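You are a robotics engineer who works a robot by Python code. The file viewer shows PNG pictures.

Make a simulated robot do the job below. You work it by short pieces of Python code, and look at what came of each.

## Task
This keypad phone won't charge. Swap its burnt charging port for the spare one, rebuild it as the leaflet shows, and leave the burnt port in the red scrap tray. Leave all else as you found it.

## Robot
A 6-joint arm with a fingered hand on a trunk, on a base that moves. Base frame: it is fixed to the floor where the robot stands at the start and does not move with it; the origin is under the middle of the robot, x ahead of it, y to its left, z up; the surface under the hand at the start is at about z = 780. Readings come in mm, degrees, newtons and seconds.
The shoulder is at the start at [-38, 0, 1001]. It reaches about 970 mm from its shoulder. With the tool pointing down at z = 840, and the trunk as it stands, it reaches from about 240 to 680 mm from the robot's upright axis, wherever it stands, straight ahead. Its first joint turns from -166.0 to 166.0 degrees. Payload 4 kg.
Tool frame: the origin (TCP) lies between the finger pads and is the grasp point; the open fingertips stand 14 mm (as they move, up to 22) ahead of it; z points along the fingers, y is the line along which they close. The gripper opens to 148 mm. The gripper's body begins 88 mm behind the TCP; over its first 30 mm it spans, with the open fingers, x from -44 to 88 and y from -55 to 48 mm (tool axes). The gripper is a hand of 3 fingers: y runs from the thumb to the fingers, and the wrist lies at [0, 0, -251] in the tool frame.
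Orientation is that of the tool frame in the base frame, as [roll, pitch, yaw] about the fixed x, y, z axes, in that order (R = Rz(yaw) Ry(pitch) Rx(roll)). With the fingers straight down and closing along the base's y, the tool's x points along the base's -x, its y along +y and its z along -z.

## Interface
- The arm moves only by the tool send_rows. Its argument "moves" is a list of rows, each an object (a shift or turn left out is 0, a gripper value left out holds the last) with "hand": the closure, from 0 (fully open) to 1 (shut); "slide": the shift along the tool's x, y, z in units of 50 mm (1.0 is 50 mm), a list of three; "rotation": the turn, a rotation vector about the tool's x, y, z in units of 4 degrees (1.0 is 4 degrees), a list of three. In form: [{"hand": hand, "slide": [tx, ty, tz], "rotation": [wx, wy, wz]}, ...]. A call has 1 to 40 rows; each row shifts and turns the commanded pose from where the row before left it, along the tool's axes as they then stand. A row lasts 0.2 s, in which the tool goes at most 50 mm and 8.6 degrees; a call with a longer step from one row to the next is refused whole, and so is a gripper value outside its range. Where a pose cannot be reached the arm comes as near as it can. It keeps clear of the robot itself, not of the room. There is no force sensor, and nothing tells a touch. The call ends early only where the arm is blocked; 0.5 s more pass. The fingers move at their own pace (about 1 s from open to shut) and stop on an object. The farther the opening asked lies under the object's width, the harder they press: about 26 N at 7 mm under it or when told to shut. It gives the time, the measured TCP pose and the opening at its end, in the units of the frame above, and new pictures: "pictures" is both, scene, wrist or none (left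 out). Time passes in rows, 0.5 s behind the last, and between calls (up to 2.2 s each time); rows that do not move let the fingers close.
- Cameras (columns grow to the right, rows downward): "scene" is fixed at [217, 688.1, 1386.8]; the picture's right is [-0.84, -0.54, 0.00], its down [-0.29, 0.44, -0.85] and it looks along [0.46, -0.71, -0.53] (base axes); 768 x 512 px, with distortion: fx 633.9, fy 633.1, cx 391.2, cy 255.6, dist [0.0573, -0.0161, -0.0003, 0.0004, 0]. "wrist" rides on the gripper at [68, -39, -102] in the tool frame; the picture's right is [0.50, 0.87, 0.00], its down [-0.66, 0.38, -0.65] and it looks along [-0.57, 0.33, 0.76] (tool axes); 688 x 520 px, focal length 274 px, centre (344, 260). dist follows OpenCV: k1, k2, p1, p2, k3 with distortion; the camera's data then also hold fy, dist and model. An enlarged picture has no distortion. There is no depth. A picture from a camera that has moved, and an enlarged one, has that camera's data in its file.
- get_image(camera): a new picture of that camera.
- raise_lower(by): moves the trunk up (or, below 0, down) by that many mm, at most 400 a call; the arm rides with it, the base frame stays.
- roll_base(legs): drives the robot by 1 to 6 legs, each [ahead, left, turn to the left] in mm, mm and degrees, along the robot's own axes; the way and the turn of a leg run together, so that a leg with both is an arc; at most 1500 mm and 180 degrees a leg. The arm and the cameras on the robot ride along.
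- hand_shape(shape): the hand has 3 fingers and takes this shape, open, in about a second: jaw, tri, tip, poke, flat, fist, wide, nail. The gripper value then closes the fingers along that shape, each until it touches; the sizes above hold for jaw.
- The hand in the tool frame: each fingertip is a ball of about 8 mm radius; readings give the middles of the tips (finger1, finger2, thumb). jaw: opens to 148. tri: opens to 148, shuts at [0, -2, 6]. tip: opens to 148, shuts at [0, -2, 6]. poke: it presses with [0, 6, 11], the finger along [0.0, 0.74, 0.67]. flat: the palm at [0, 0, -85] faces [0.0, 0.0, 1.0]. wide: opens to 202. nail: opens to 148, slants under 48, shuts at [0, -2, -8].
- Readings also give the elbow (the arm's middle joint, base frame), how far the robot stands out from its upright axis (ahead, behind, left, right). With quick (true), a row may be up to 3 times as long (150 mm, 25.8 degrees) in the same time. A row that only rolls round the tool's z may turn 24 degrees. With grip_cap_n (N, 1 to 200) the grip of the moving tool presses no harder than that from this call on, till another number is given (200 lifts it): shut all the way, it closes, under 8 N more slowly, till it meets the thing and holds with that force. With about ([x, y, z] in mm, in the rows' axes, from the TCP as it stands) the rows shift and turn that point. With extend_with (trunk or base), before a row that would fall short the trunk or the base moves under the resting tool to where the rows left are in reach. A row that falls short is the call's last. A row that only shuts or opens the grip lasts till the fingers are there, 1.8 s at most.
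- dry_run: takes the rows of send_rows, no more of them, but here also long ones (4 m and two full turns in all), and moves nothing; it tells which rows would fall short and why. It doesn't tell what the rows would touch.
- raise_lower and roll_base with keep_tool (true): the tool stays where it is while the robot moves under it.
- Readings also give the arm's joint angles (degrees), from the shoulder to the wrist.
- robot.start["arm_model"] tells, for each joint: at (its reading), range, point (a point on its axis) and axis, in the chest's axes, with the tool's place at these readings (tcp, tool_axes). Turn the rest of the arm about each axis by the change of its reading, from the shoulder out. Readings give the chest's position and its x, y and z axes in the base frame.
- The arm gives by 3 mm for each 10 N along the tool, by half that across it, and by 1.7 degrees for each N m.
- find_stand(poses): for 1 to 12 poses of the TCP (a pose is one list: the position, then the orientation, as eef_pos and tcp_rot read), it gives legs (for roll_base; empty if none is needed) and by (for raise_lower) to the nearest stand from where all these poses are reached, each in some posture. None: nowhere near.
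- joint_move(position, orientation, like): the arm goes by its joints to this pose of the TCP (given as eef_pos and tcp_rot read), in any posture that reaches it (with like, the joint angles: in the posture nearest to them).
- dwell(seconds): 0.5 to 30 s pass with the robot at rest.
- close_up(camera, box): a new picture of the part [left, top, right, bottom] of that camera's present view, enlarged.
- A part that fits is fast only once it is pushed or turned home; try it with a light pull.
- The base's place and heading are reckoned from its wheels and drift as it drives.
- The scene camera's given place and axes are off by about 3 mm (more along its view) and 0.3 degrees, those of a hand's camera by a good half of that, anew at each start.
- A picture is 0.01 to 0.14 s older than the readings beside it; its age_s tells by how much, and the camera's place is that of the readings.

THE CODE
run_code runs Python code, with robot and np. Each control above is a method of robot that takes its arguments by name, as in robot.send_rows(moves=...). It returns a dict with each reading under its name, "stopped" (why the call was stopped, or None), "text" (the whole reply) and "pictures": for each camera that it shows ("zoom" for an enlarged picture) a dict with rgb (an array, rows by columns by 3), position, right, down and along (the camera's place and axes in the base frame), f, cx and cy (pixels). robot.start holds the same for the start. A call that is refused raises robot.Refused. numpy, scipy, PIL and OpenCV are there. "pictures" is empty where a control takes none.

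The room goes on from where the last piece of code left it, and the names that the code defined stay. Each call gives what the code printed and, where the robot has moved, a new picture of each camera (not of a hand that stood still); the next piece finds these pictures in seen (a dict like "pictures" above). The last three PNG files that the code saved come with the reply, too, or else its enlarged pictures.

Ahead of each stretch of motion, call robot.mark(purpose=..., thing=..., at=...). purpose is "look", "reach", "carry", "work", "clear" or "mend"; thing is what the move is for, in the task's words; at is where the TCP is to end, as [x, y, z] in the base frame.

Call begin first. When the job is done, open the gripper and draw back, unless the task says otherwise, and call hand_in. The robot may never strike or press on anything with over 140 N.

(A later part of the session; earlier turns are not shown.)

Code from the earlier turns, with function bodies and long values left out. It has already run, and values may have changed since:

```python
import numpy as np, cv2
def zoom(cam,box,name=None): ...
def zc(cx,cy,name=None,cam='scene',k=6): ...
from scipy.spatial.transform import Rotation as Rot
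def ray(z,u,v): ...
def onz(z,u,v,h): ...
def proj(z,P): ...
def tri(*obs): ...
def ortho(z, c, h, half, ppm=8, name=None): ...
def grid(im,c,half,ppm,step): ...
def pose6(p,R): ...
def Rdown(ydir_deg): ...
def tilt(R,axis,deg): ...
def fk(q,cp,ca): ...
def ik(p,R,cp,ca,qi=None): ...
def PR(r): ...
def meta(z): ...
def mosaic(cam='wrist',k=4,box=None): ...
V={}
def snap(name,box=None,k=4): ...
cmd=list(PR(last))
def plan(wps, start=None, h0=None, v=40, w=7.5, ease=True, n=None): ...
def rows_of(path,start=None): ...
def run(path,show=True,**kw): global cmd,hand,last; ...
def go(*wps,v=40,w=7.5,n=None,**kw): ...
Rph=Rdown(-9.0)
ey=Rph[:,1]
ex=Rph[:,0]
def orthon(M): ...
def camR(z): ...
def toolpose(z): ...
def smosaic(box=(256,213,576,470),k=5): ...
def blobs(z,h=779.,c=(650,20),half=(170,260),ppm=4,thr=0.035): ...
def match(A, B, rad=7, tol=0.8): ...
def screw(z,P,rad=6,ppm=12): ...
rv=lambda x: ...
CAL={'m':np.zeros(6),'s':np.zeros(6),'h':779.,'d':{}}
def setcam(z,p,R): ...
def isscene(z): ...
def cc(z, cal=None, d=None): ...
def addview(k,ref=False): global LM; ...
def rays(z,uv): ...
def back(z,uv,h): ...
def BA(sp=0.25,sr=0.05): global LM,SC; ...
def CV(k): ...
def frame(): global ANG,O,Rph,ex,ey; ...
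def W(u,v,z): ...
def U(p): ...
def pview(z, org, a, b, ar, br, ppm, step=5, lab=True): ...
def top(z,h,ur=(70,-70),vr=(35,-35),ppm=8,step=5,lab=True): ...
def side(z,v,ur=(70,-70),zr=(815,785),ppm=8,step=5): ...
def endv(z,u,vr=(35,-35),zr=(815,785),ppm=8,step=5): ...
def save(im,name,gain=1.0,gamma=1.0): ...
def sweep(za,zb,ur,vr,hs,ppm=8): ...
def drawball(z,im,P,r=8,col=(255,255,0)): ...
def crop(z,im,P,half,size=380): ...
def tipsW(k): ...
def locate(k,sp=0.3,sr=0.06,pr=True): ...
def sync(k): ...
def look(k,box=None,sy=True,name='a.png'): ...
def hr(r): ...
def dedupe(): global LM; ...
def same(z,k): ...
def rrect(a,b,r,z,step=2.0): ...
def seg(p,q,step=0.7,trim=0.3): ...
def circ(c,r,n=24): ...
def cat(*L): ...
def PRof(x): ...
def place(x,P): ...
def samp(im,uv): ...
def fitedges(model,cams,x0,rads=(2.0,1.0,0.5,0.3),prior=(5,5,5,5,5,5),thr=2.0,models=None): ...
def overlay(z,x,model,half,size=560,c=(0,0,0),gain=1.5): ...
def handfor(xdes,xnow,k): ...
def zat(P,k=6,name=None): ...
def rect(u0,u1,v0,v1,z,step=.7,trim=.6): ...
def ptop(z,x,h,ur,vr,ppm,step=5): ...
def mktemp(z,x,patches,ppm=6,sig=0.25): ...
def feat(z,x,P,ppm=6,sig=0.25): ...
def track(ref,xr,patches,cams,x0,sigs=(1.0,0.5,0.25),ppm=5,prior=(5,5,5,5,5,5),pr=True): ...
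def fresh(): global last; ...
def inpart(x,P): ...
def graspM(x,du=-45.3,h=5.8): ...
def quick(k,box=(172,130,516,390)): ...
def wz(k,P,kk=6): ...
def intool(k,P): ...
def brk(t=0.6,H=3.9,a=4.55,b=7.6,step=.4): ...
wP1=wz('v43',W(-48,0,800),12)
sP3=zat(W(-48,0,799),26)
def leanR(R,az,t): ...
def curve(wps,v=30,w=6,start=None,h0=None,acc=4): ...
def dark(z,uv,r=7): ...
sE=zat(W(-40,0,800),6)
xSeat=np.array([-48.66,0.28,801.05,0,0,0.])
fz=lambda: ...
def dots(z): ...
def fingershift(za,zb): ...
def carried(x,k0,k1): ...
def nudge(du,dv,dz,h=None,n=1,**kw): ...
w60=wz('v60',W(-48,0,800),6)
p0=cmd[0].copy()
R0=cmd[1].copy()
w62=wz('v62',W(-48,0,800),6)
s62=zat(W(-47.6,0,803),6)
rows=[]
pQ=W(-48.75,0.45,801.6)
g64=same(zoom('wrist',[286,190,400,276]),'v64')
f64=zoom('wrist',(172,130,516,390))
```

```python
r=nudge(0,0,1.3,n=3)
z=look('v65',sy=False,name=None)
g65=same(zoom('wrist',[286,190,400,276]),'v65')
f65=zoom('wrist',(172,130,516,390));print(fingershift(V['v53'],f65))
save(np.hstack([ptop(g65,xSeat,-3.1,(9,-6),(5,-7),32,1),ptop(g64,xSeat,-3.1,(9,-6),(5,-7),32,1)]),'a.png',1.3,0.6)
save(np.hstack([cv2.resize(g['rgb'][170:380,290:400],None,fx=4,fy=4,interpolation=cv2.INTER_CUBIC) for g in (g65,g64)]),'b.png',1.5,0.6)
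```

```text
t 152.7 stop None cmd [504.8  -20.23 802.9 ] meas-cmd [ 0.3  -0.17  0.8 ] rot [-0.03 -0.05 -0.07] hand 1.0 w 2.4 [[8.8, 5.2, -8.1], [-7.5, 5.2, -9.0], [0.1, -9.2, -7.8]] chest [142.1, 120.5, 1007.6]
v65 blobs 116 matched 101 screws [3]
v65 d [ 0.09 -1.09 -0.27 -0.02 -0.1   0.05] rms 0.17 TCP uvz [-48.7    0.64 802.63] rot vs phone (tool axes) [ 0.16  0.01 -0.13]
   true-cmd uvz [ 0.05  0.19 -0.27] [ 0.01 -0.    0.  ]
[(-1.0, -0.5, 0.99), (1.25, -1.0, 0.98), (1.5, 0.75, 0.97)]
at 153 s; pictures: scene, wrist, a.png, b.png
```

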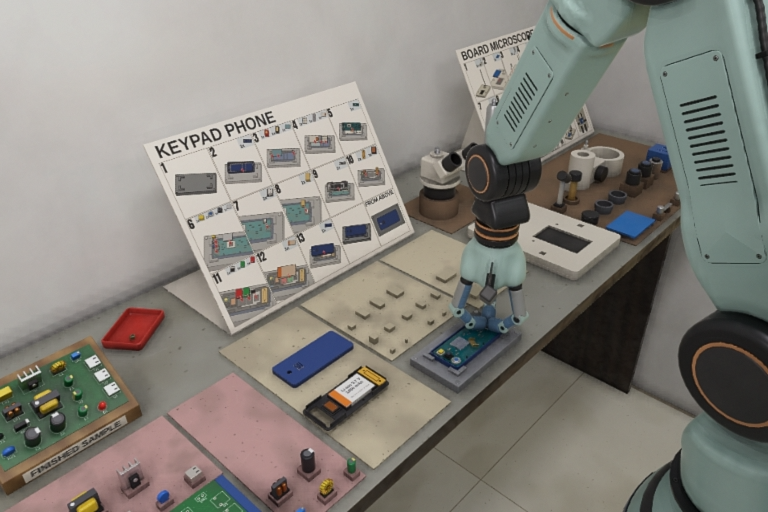

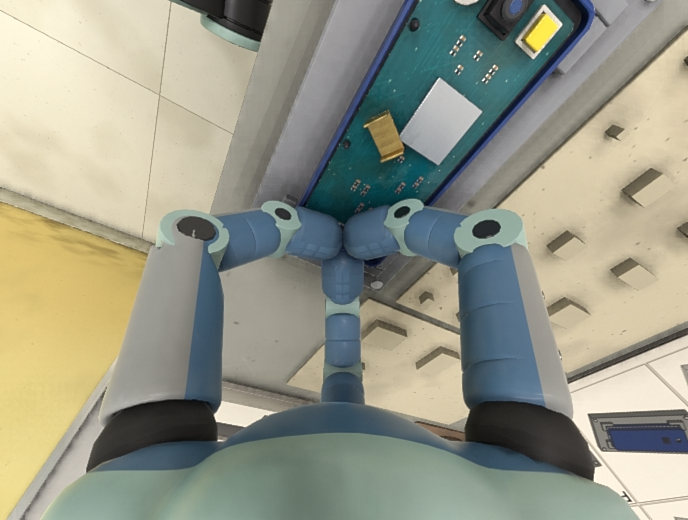

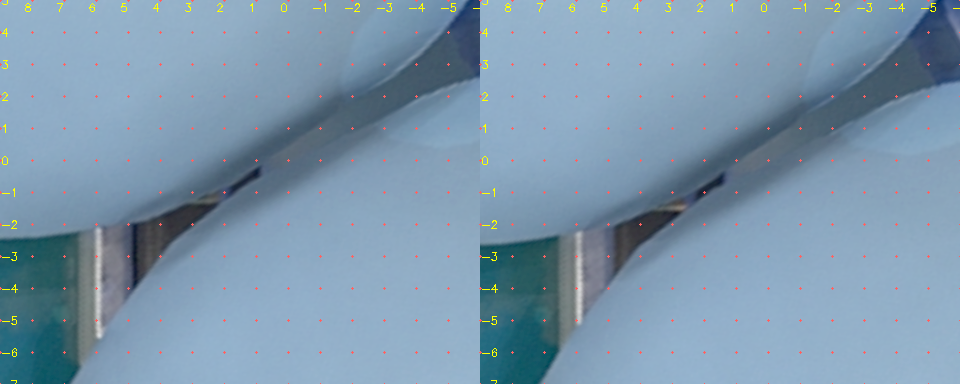

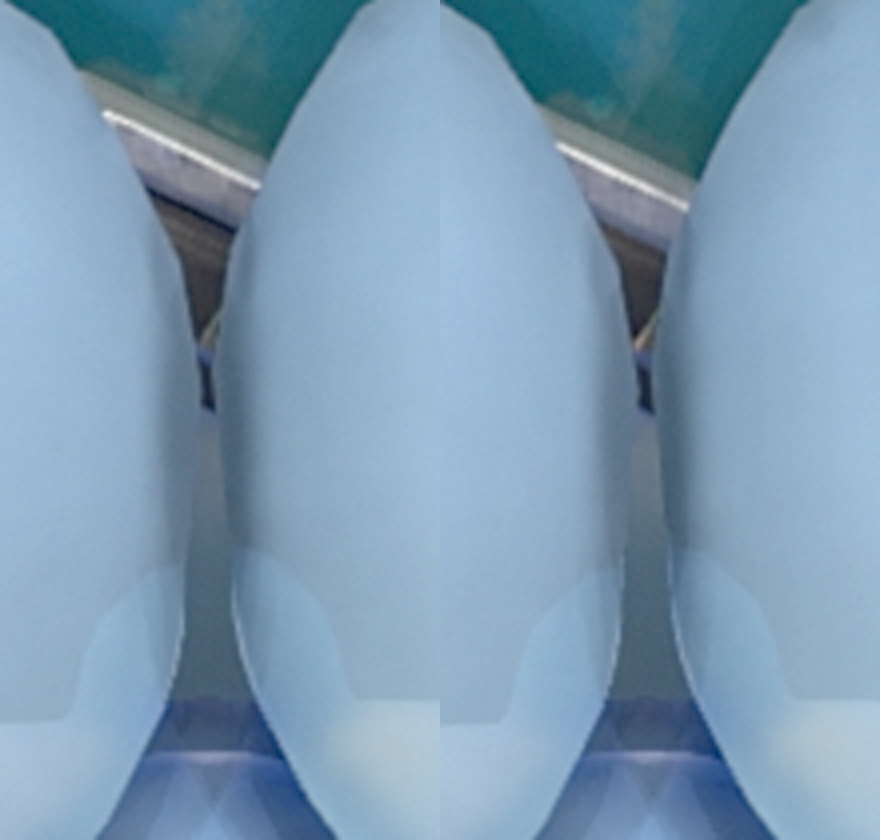

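```python
za=zoom('scene',[192,196,320,281]);zb=zoom('scene',[270,160,398,245]);zc_=zoom('scene',[290,195,418,280])
save(za['rgb'],'a.png',1.1,0.9);save(zb['rgb'],'b.png',1.1,0.9);save(zc_['rgb'],'c.png',1.1,0.9)
```

```text
at 153 s; pictures: a.png, b.png, c.png
```

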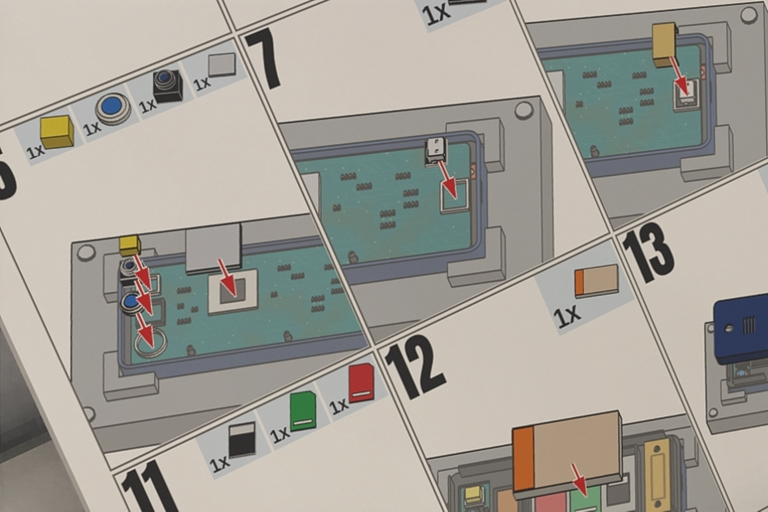

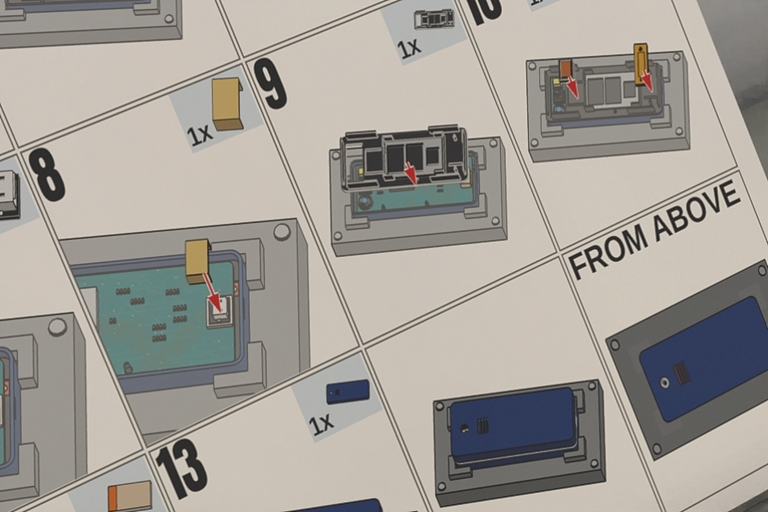

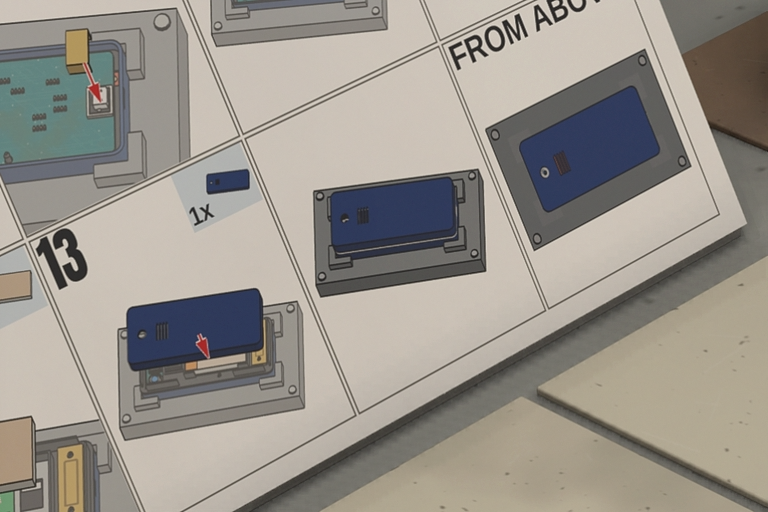

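```python
xS64=np.array([-48.26,-0.07,801.05,0,0,0.])
xd=xSeat.copy();xd[2]=802.9
pH,RH=handfor(xd,xS64,'v64');print(U(pH))
robot.mark(purpose='mend',thing='spare charging port: lift it clear and seat it again',at=[float(a) for a in pH])
sync('v65');p0=cmd[0].copy();R0=cmd[1].copy()
r=run([(p0+[0,0,2],R0,1.0),(pH+[0,0,3.5],R0,1.0),(pH+[0,0,5.5],R0,1.0),(pH+[0,0,5],R0,1.0),(pH+[0,0,2],R0,1.0),(pH+[0,0,0.5],R0,1.0),(pH,R0,1.0)])
z=look('v66',sy=False,name=None)
xS66=carried(xS64,'v64','v66');print(xS66)
g66=same(zoom('wrist',[286,190,400,276]),'v66')
f66=zoom('wrist',(172,130,516,390));print(fingershift(V['v53'],f66))
save(np.hstack([ptop(g66,xS66,-3.1,(9,-6),(5,-7),32,1),ptop(g64,xS64,-3.1,(9,-6),(5,-7),32,1)]),'a.png',1.3,0.6)
```

```text
[-49.18   1.16 803.46]
t 154.2 stop None cmd [505.43 -20.78 803.46] meas-cmd [0.67 0.38 2.04] rot [-0.02 -0.06 -0.06] hand 1.0 w 2.4 [[8.8, 5.2, -8.1], [-7.5, 5.2, -9.0], [0.1, -9.2, -7.8]] chest [142.2, 120.4, 1007.6]
v66 blobs 122 matched 104 screws [3]
v66 d [ 0.43  0.03 -1.44 -0.02  0.04  0.09] rms 0.17 TCP uvz [-48.88   1.32 804.02] rot vs phone (tool axes) [ 0.16  0.02 -0.12]
   true-cmd uvz [0.31 0.16 0.56] [0. 0. 0.]
[-48.35   0.44 803.46   0.02   0.01  -0.01]
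[(-1.0, -0.5, 0.99), (1.25, -1.0, 0.98), (1.25, 1.0, 0.97)]
at 154 s; pictures: scene, wrist, a.png
```

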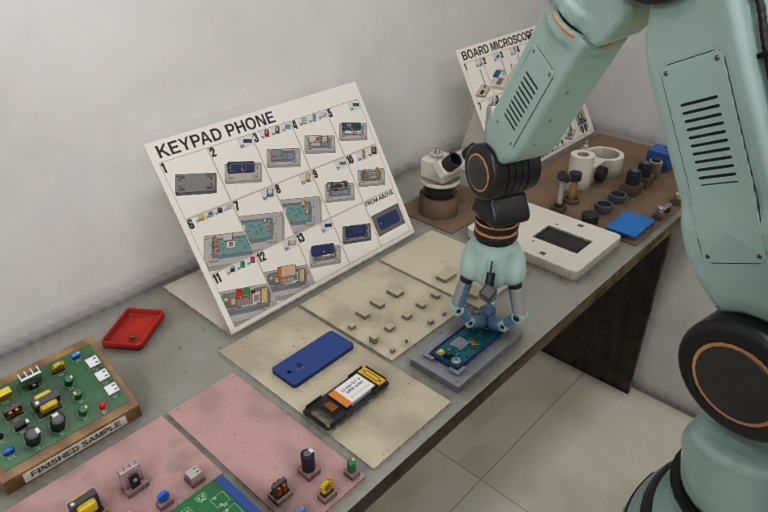

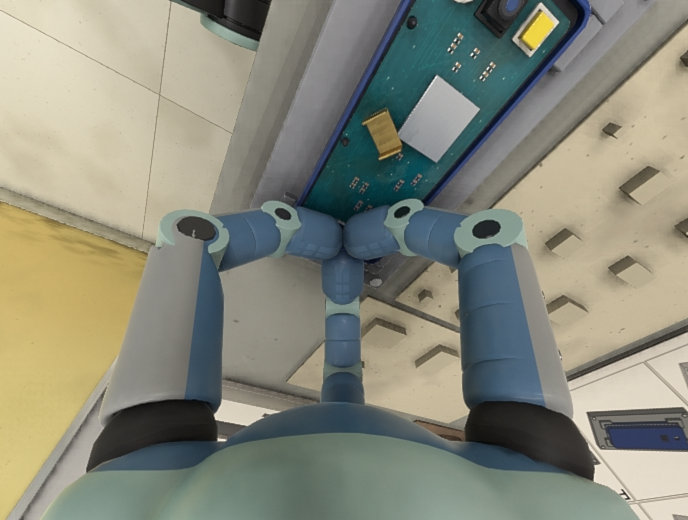

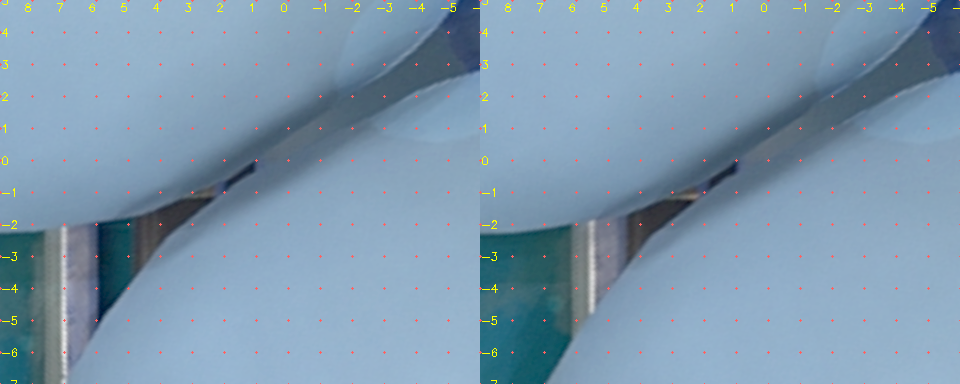

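```python
p0=cmd[0].copy();R0=cmd[1].copy();d_=-0.33*ex-0.25*ey
r=run([(p0+d_-[0,0,0.7],R0,1.0),(p0+d_-[0,0,1.6],R0,1.0),(p0+d_-[0,0,2.3],R0,1.0)])
z=look('v67',sy=False,name=None)
xS67=carried(xS64,'v64','v67');print(xS67)
g67=same(zoom('wrist',[286,190,400,276]),'v67')
f67=zoom('wrist',(172,130,516,390));print(fingershift(V['v53'],f67))
save(np.hstack([ptop(g67,xS67,-3.1,(9,-6),(5,-7),32,1),ptop(g67,xSeat,-3.1,(9,-6),(5,-7),32,1)]),'a.png',1.3,0.6)
```

```text
t 155.1 stop None cmd [505.13 -21.06 801.16] meas-cmd [ 1.17 -0.64  1.44] rot [-0.02 -0.06 -0.06] hand 1.0 w 2.4 [[9.2, 3.8, -7.0], [-8.5, 4.2, -8.1], [0.2, -9.8, -8.0]] chest [142.1, 120.5, 1007.6]
v67 blobs 116 matched 102 screws [3]
v67 d [ 0.2  -1.26 -1.61  0.02  0.03 -0.01] rms 0.2 TCP uvz [-48.98   1.48 801.52] rot vs phone (tool axes) [ 0.13  0.01 -0.13]
   true-cmd uvz [0.54 0.57 0.35] [-0.03  0.   -0.  ]
[-48.45   0.6  800.95  -0.01   0.01   0.  ]
[(-1.25, -0.75, 0.99), (1.0, -1.0, 0.98), (1.0, 1.0, 0.97)]
at 155 s; pictures: scene, wrist, a.png
```

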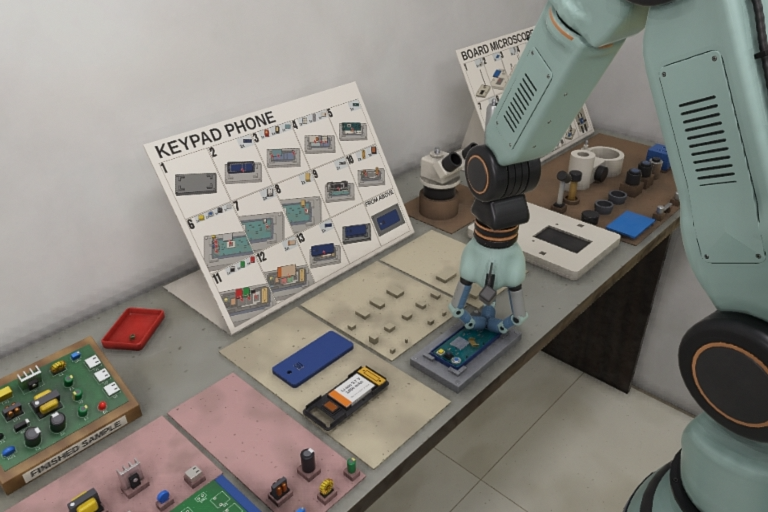

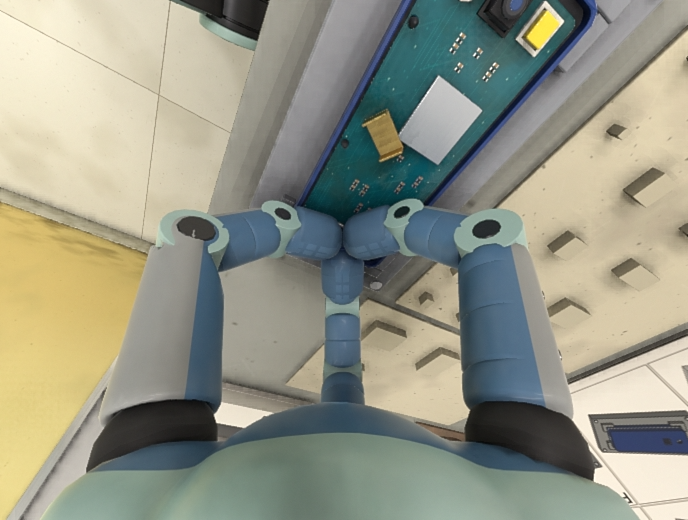

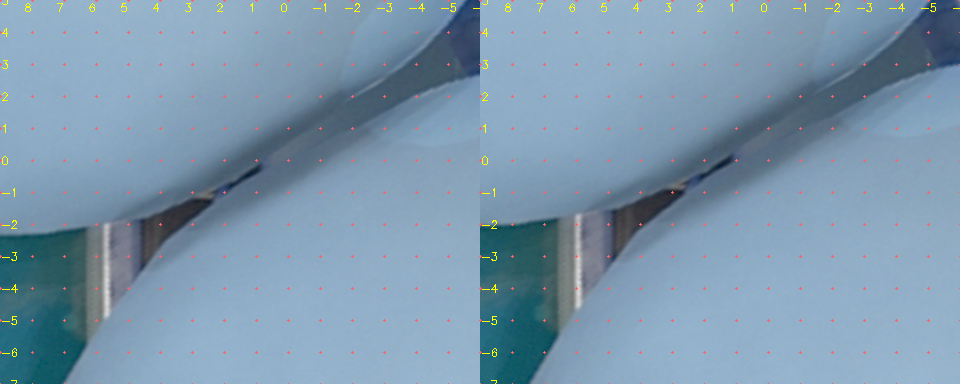

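```python
p0=cmd[0].copy()-0.2*ex-0.3*ey;R0=cmd[1].copy()
r=run([(p0,R0,1.0),(p0,R0,1.0),(p0,R0,0.9)])
z=look('v68',sy=False,name=None)
w68=wz('v68',W(-48,0,800),6);s68=zat(W(-47.6,0,803),6)
rows=[]
for h in (0,-3.05):
    rows.append(np.hstack([ptop(w68,xSeat,h,(8,-8),(7.5,-7.5),22,1),ptop(s68,xSeat,h,(8,-8),(7.5,-7.5),22,1),ptop(wP1,xSeat,h,(8,-8),(7.5,-7.5),22,1)]))
save(np.vstack(rows),'a.png',1.3,0.8)
```

```text
t 156.3 stop None cmd [504.8  -21.21 801.16] meas-cmd [-0.8  -0.09  1.74] rot [-0.02 -0.06 -0.06] hand 0.9 w 13.2 [[12.4, 7.7, -7.7], [-13.3, 7.5, -7.5], [0.6, -14.7, -8.9]] chest [142.1, 120.5, 1007.6]
v68 blobs 119 matched 101 screws [3]
v68 d [ 0.38 -1.17 -0.63  0.03  0.01  0.05] rms 0.27 TCP uvz [-49.55   0.82 801.3 ] rot vs phone (tool axes) [ 0.14  0.02 -0.13]
   true-cmd uvz [0.16 0.21 0.14] [-0.02  0.01 -0.  ]
at 156 s; pictures: scene, wrist, a.png
```

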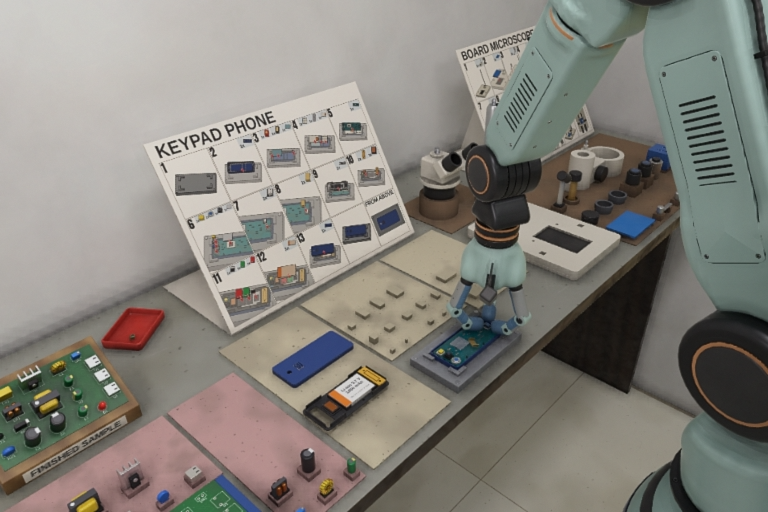

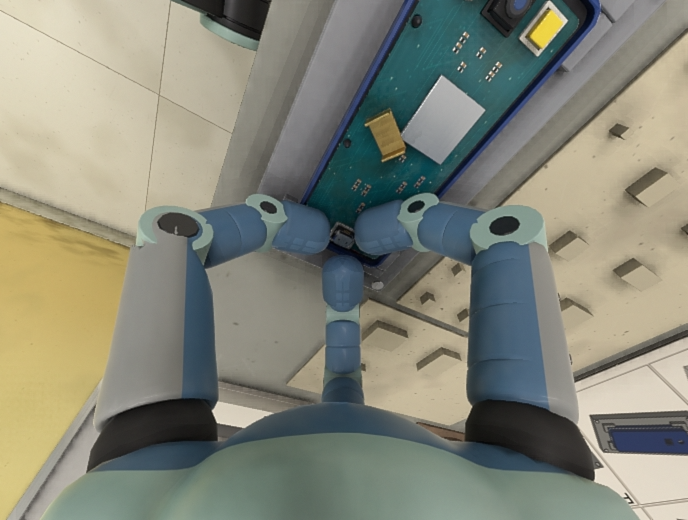

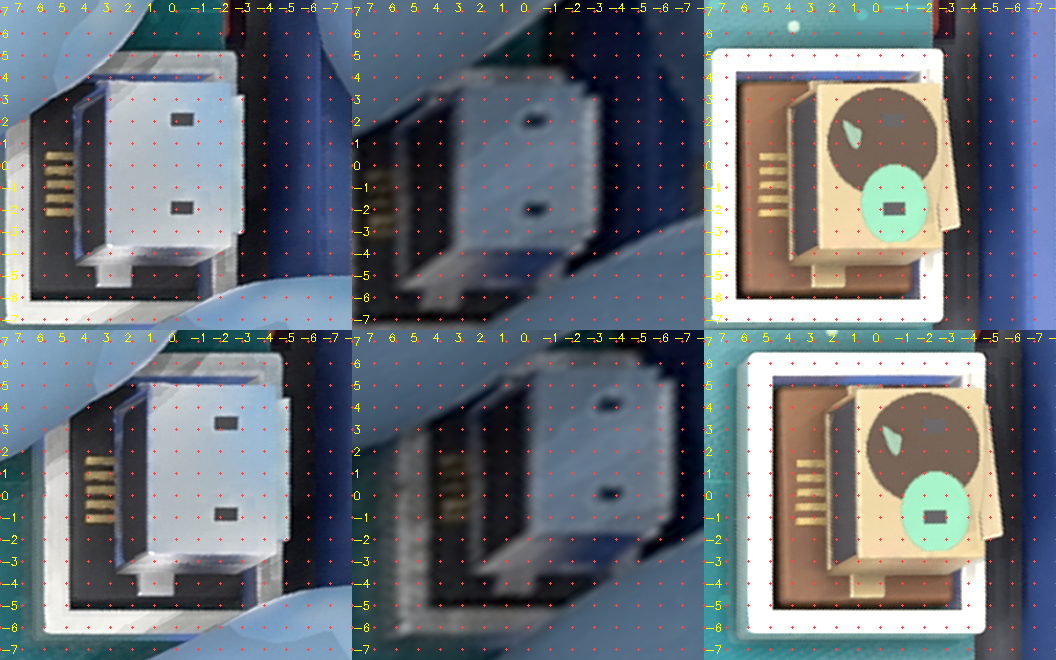

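```python
sync('v68')
R0=cmd[1].copy();pc_=W(-48.4,0.3,805.3)
robot.mark(purpose='work',thing='spare charging port: press it home',at=[float(a) for a in W(-48.4,0.3,803.4)])
r=run([(cmd[0]+[0,0,2.2]+0.4*ex,R0,0.9),(pc_,R0,0.9),(pc_,R0,1.0),(pc_-[0,0,2],R0,1.0),(pc_-[0,0,4],R0,1.0),(pc_-[0,0,6],R0,1.0),(pc_-[0,0,7.2],R0,1.0),(pc_-[0,0,7.2],R0,1.0)],grip_cap_n=3)
z=look('v69',sy=False,name=None)
```

```text
t 159.0 stop None cmd [504.71 -19.86 798.1 ] meas-cmd [ 0.89 -0.54  5.7 ] rot [-0.07 -0.33 -0.16] hand 1.0 w 0.0 [[7.1, 4.0, -6.6], [-6.8, 3.2, -8.1], [-0.7, -7.1, -8.1]] chest [141.6, 120.7, 1007.6]
v69 blobs 119 matched 104 screws [3]
v69 d [ 0.45 -0.38 -0.84 -0.06  0.03  0.12] rms 0.18 TCP uvz [-48.41   0.7  802.63] rot vs phone (tool axes) [-0.21 -0.08 -0.12]
   true-cmd uvz [-0.01  0.4   4.53] [-0.35 -0.1   0.01]
at 159 s; pictures: scene, wrist, 1247_zoom.png, 1248_zoom.png, 1249_zoom.png
```

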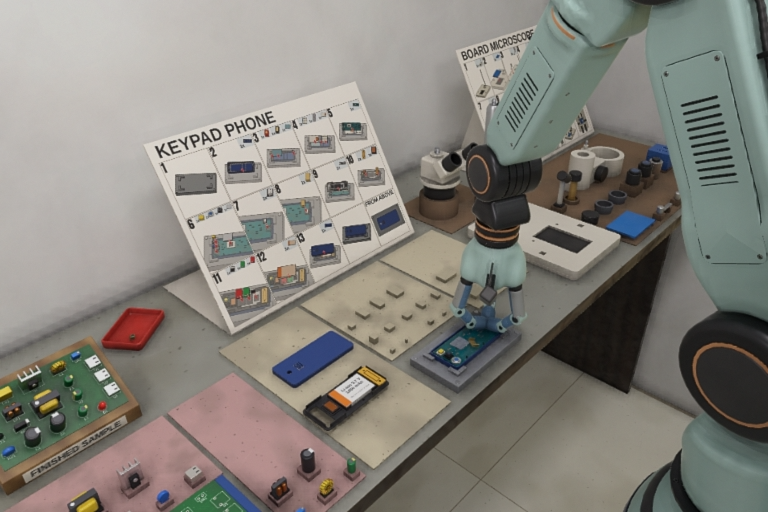

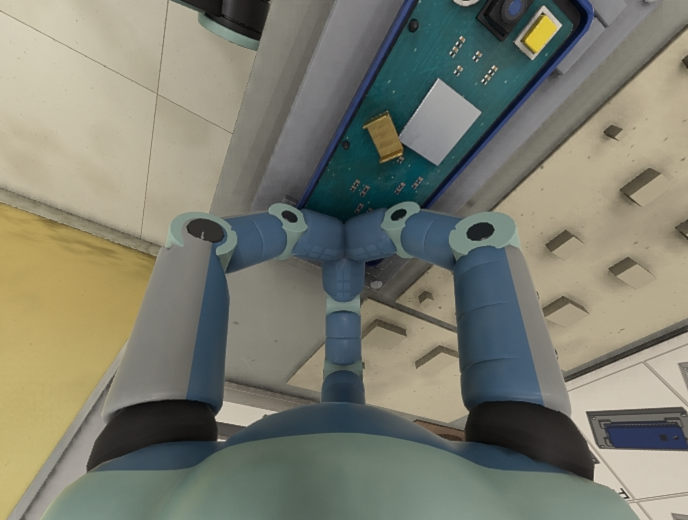

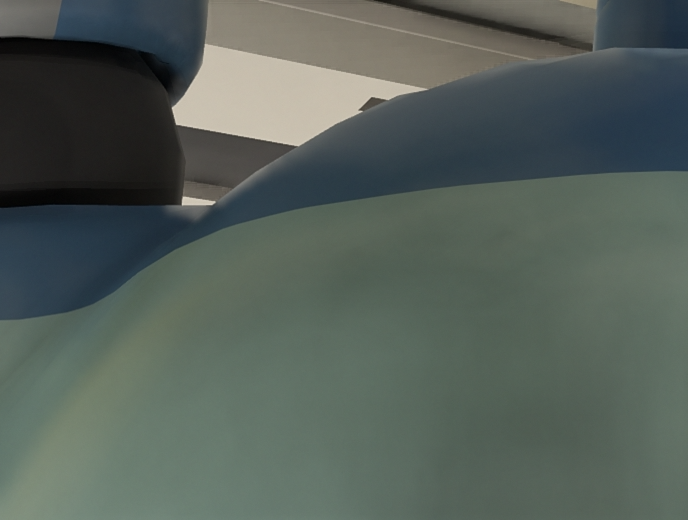

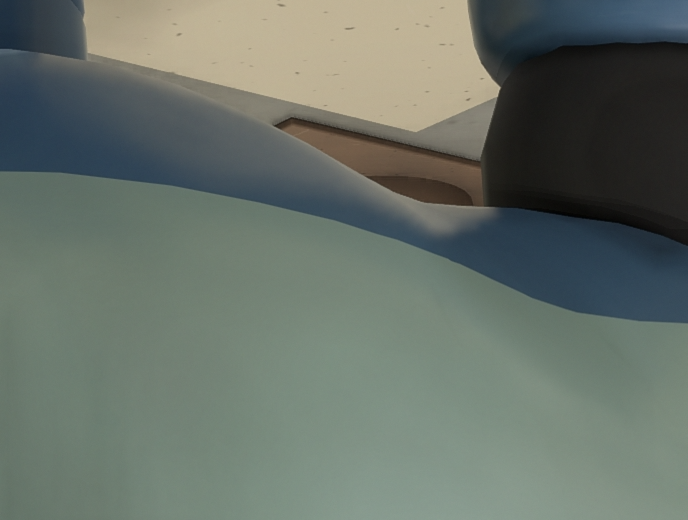

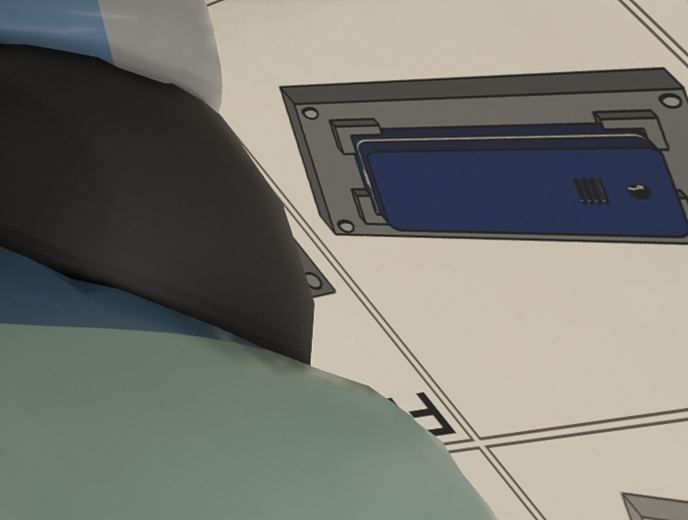

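```python
RB=rv([0,0,-30])@Rph
pB=W(-2.5,-10.5,812)
robot.mark(purpose='mend',thing='brass bracket that fell on the board: reach for it',at=[float(a) for a in pB])
p0=cmd[0].copy();R0=cmd[1].copy()
st=(p0+[0,0,8],R0)
path=[(p0+[0,0,4],R0,1.0),(st[0],R0,1.0)]+curve([(W(-38,-2,812),rv([0,0,-7])@Rph,0.9,14),(pB,RB,0.8,14)],start=st,acc=2)
r=run(path)
z=look('v70',sy=False)
s70=zat(W(-25,0,800),6);save(s70['rgb'],'c.png',1.2,0.8)
sPo=zat(W(-47.6,0,800),6)
wB=wz('v70',W(0,-9.5,800),6)
save(np.hstack([ptop(sPo,xSeat,0,(8,-8),(7.5,-7.5),22,1),ptop(s68,xSeat,0,(8,-8),(7.5,-7.5),22,1),ptop(sP3,xSeat,0,(8,-8),(7.5,-7.5),22,1)]),'b.png',1.3,0.8)
```

```text
t 161.2 stop None cmd [501.69  27.19 812.  ] meas-cmd [0.31 0.11 0.5 ] rot [ 0.01 -0.14  0.27] hand 0.8 w 29.0 [[19.5, 10.5, -7.7], [-20.4, 10.9, -8.5], [0.6, -23.3, -7.7]] chest [142.2, 120.5, 1007.6]
v70 blobs 89 matched 80 screws [0, 1, 2, 3]
v70 d [ 0.34 -0.81  0.17  0.05 -0.02  0.12] rms 0.23 TCP uvz [ -2.43 -10.63 812.47] rot vs phone (tool axes) [-0.11  0.01 29.72]
   true-cmd uvz [ 0.07 -0.13  0.47] [-0.1   0.04 -0.28]
at 161 s; pictures: scene, wrist, a.png, c.png, b.png
```

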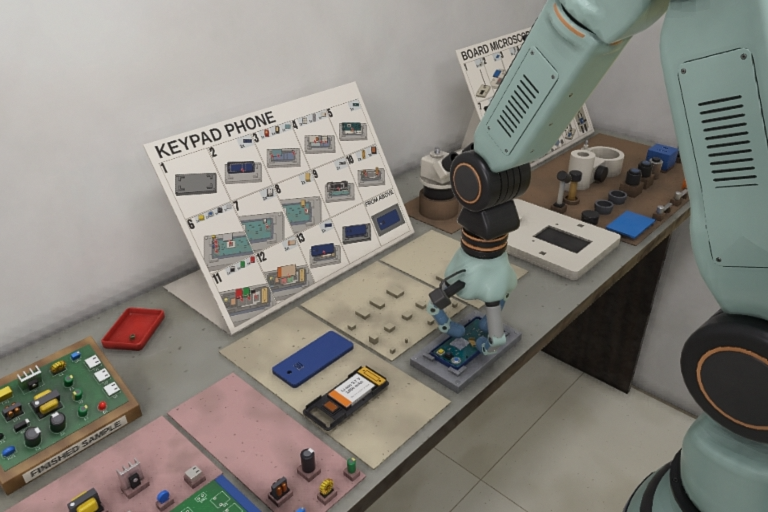

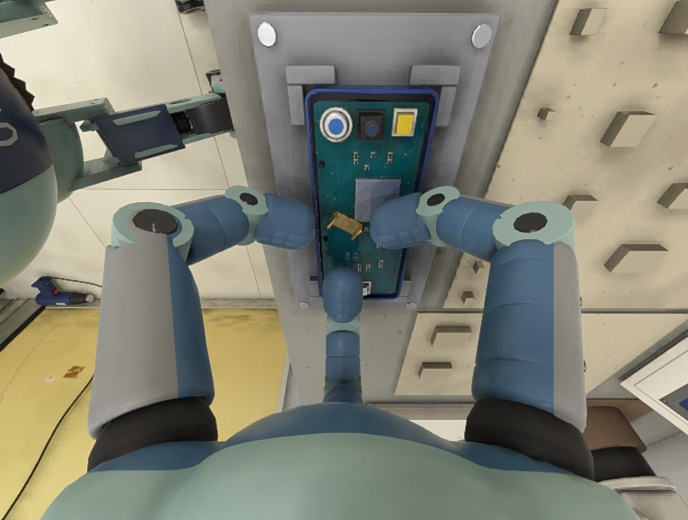

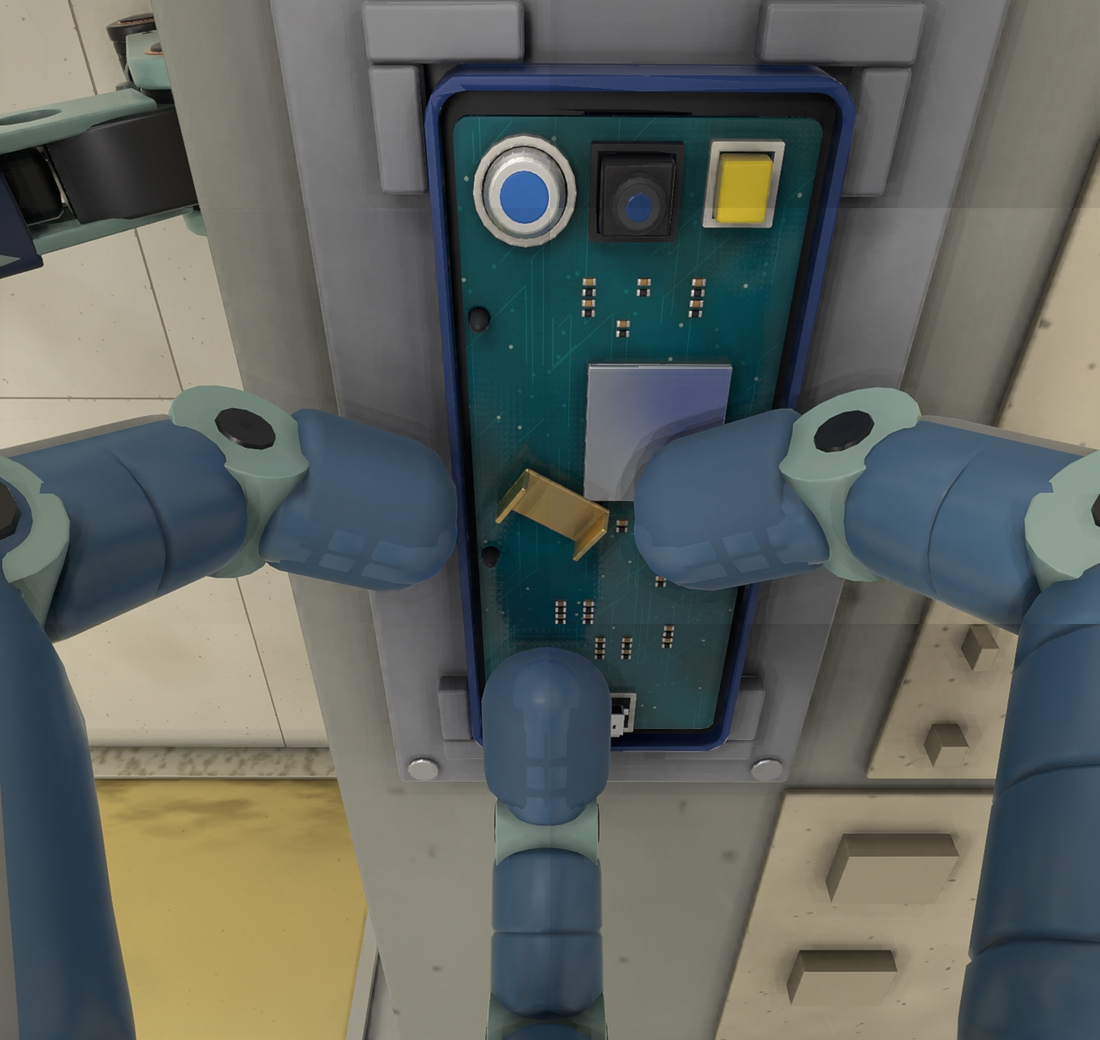

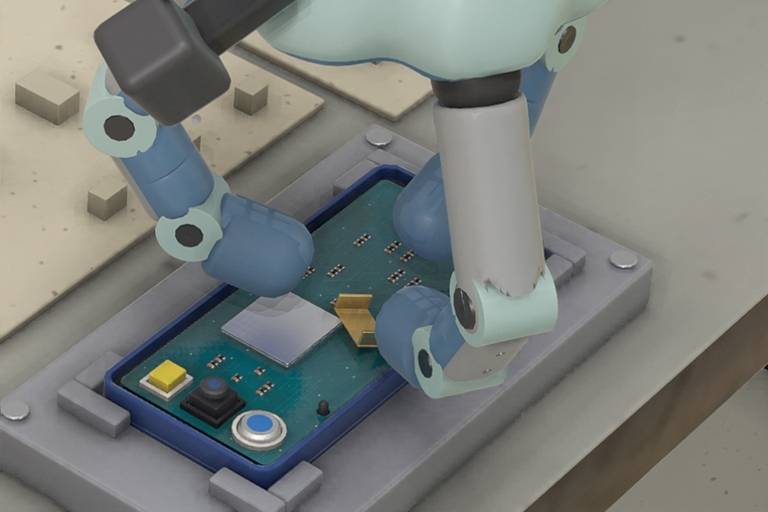

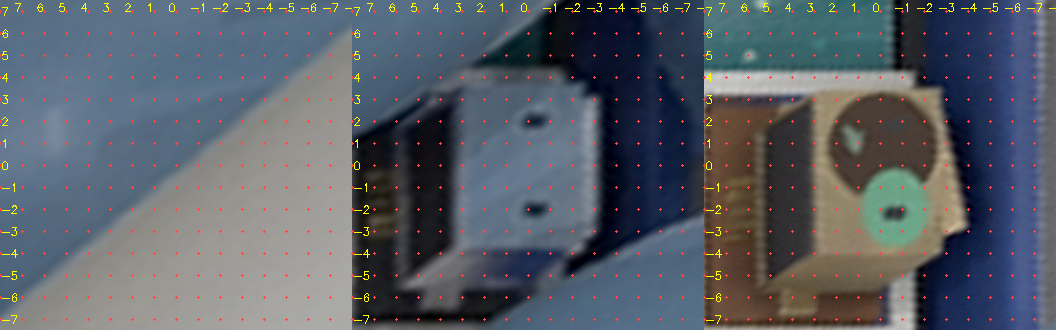

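```python
wPo=wz('v70',W(-48,0,800),6)
def bmodel(w=4.55,L=7.6,h=4.5,t=0.6,sg=1):
    S=[]
    for s in (-1,1):
        S+= [seg((-w,s*L,0),(w,s*L,0),.5),seg((s*w,-L,0),(s*w,L,0),.5),seg((-w,s*L,sg*h),(w,s*L,sg*h),.5),seg((-w,s*(L-t),sg*h),(w,s*(L-t),sg*h),.5)]
        for q in (-1,1): S+=[seg((q*w,s*L,0),(q*w,s*L,sg*h),.5)]
    return cat(*S)
def wire(z,x,half=13,size=500,gain=1.4,w=4.55,L=7.6,h=4.5,sg=1,draw=True):
    p=place(x,(0,0,sg*h/2))[0];u,v=proj(z,p)[0];s=half*z['f']/((p-z['position'])@z['along']);k=size/(2*s)
    im=crop(z,z['rgb'],p,half,size);im=np.clip(255*(im/255.*gain)**.75,0,255).astype(np.uint8)
    E=[]
    for a in (-1,1):
        E+=[((-w,a*L,0),(w,a*L,0)),((a*w,-L,0),(a*w,L,0)),((-w,a*L,sg*h),(w,a*L,sg*h)),((w,a*L,0),(w,a*L,sg*h)),((-w,a*L,0),(-w,a*L,sg*h))]
    if draw:
      for e in E:
        q=(proj(z,place(x,np.array(e,float)))-[u,v])*k+size/2;cv2.line(im,tuple((q[0]*8).astype(int)),tuple((q[1]*8).astype(int)),(255,0,255),1,cv2.LINE_AA,3)
    return im
pc0=W(-0.2,-9.5,798.6);Rb=rv([0,0,-30])@rv(-14*ey*1.0)
def xof(p,R):
    rr=np.degrees(Rot.from_matrix(R).as_rotvec());return np.r_[U(p),rr@ex,rr@ey,rr[2]]
print((Rb@ex)[2])
if (Rb@ex)[2]<0: Rb=rv([0,0,-30])@rv(14*ey)
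xB=xof(pc0,Rb)
sBr=zat(W(0,-9.5,800),6)
w69=cc(V['v69'],CAL,CAL['d']['v69'])
xB=fitedges(bmodel(),[wB,sE,w69],xB,rads=(1.0,0.6,0.4,0.3),prior=(2,2,2,4,4,4))
save(np.vstack([np.hstack([wire(z,xB,size=380) for z in (wB,sE,w69)]),np.hstack([wire(z,xB,size=380,draw=False) for z in (wB,sE,w69)])]),'a.png')
save(np.hstack([ptop(wPo,xSeat,0,(8,-8),(7.5,-7.5),22,1),ptop(wPo,xSeat,-3.05,(8,-8),(7.5,-7.5),22,1)]),'b.png',1.2,0.8)
print([U(p).round(2) for p in place(xB,[(4.55,-7.6,0),(-4.55,-7.6,0),(4.55,7.6,0),(-4.55,7.6,0),(4.55,-7.6,4.5),(-4.55,-7.6,4.5)])])
```

```text
-0.24192189559966773
fit [ -0.51  -9.45 798.81  -2.54  13.17 -31.61] inliers 431 / 591
[array([  7.24, -13.58, 800.  ]), array([ -0.29, -18.26, 797.92]), array([ -0.73,  -0.64, 799.69]), array([ -8.25,  -5.32, 797.62]), array([  6.32, -14.05, 804.38]), array([ -1.21, -18.73, 802.3 ])]
at 161 s; pictures: a.png, b.png
```

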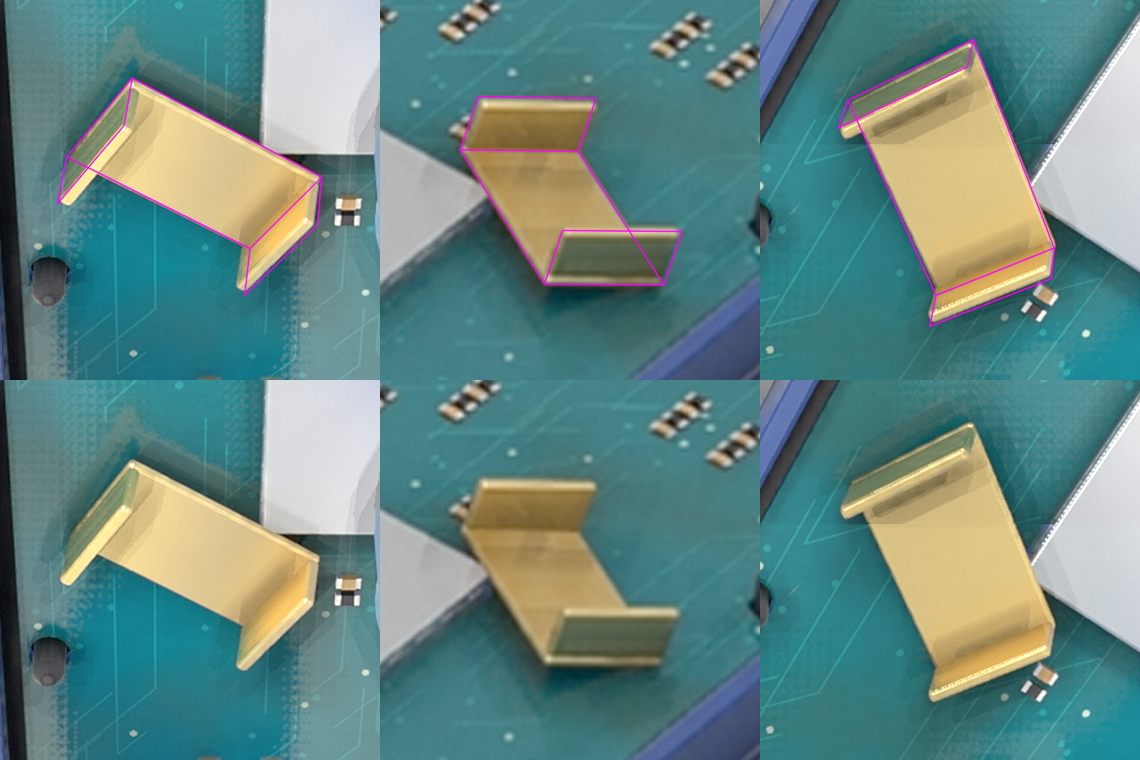

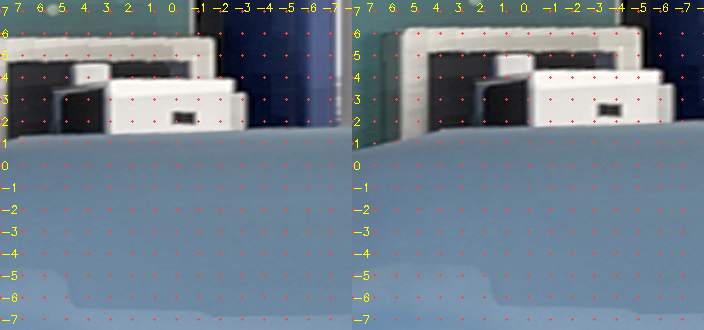

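```python
sync('v70')
RB=rv([0,0,-31.3])@Rph
pB=W(-1.7,-10.1,801.5)
robot.mark(purpose='mend',thing='brass bracket: pinch it by its legs',at=[float(a) for a in pB])
r=run(plan([(pB+[0,0,4],RB,0.86,4),(pB,RB,0.86,2.5)]))
z=look('v71',sy=False,name=None)
wB2=wz('v71',W(0,-9.5,800),5);save(wB2['rgb'],'a.png',1.3,0.8)
print([U(t).round(1) for t in tipsW('v71')])
```

```text
t 162.6 stop None cmd [502.22  27.91 801.5 ] meas-cmd [0.38 0.49 1.7 ] rot [-0.   -0.   -0.13] hand 0.86 w 19.3 [[14.6, 8.7, -8.4], [-14.9, 9.4, -8.3], [-0.5, -17.6, -7.7]] chest [142.1, 120.5, 1007.6]
v71 blobs 79 matched 75 screws [0, 1, 2]
v71 d [ 0.66 -0.09 -1.17  0.    0.04  0.02] rms 0.24 TCP uvz [ -2.03 -10.09 801.39] rot vs phone (tool axes) [-0.06  0.04 31.5 ]
   true-cmd uvz [-0.33  0.01 -0.11] [-0.04  0.05  0.2 ]
[array([  5.9,   4.9, 809.8]), array([-19.6,  -9.9, 809.7]), array([  6.7, -25.4, 809.1])]
at 163 s; pictures: scene, wrist, a.png
```

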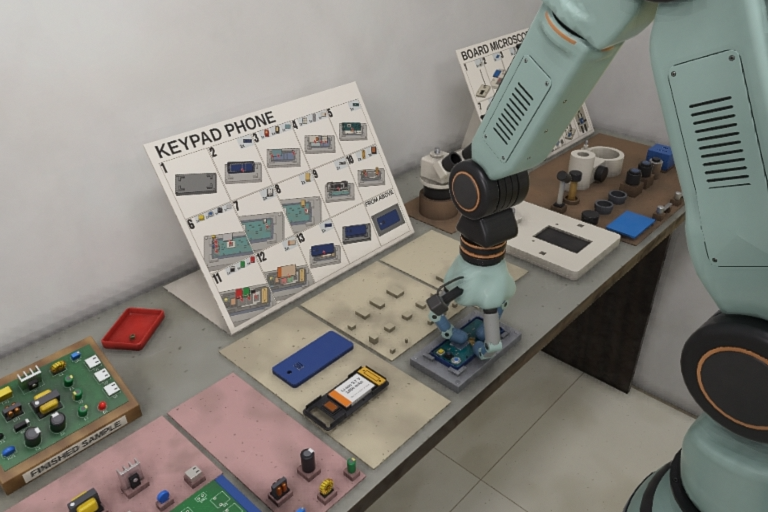

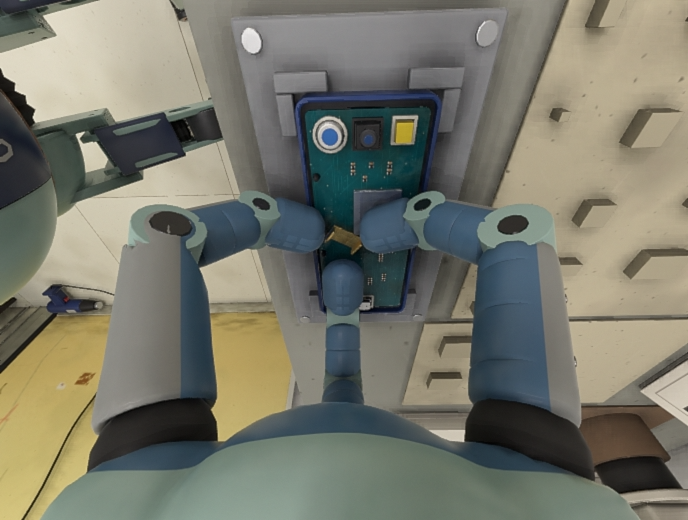

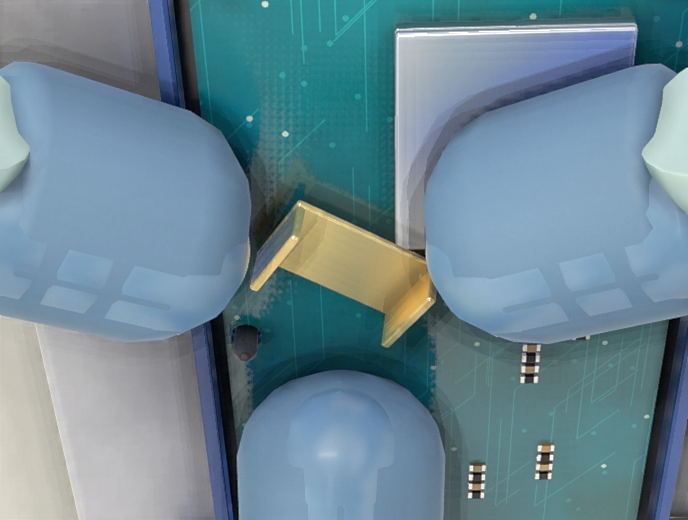

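```python
r=run([(cmd[0],cmd[1],1.0)]*3,grip_cap_n=1)
z=look('v72',sy=False,name=None)
wB3=wz('v72',W(-2,-10,801),6);save(wB3['rgb'],'a.png',1.3,0.8)
sB3=zat(W(0,-9.5,803),6);save(sB3['rgb'],'c.png',1.3,0.8)
print([U(t).round(1) for t in tipsW('v72')])
```

```text
t 164.3 stop None cmd [502.22  27.91 801.5 ] meas-cmd [0.48 0.49 1.7 ] rot [-0.   -0.   -0.13] hand 1.0 w 1.3 [[7.2, 3.5, -8.3], [-7.0, 3.5, -8.3], [-0.3, -9.1, -8.1]] chest [142.2, 120.4, 1007.6]
v72 blobs 90 matched 89 screws [0, 1, 2]
v72 d [ 0.69 -0.14 -1.16  0.    0.04  0.02] rms 0.22 TCP uvz [ -1.99 -10.17 801.3 ] rot vs phone (tool axes) [-0.05  0.04 31.5 ]
   true-cmd uvz [-0.29 -0.07 -0.2 ] [-0.04  0.05  0.2 ]
[array([  2.3,  -3.4, 809.6]), array([ -9.8, -10.9, 809.6]), array([  2.5, -18.1, 809.4])]
at 165 s; pictures: scene, wrist, a.png, c.png
```

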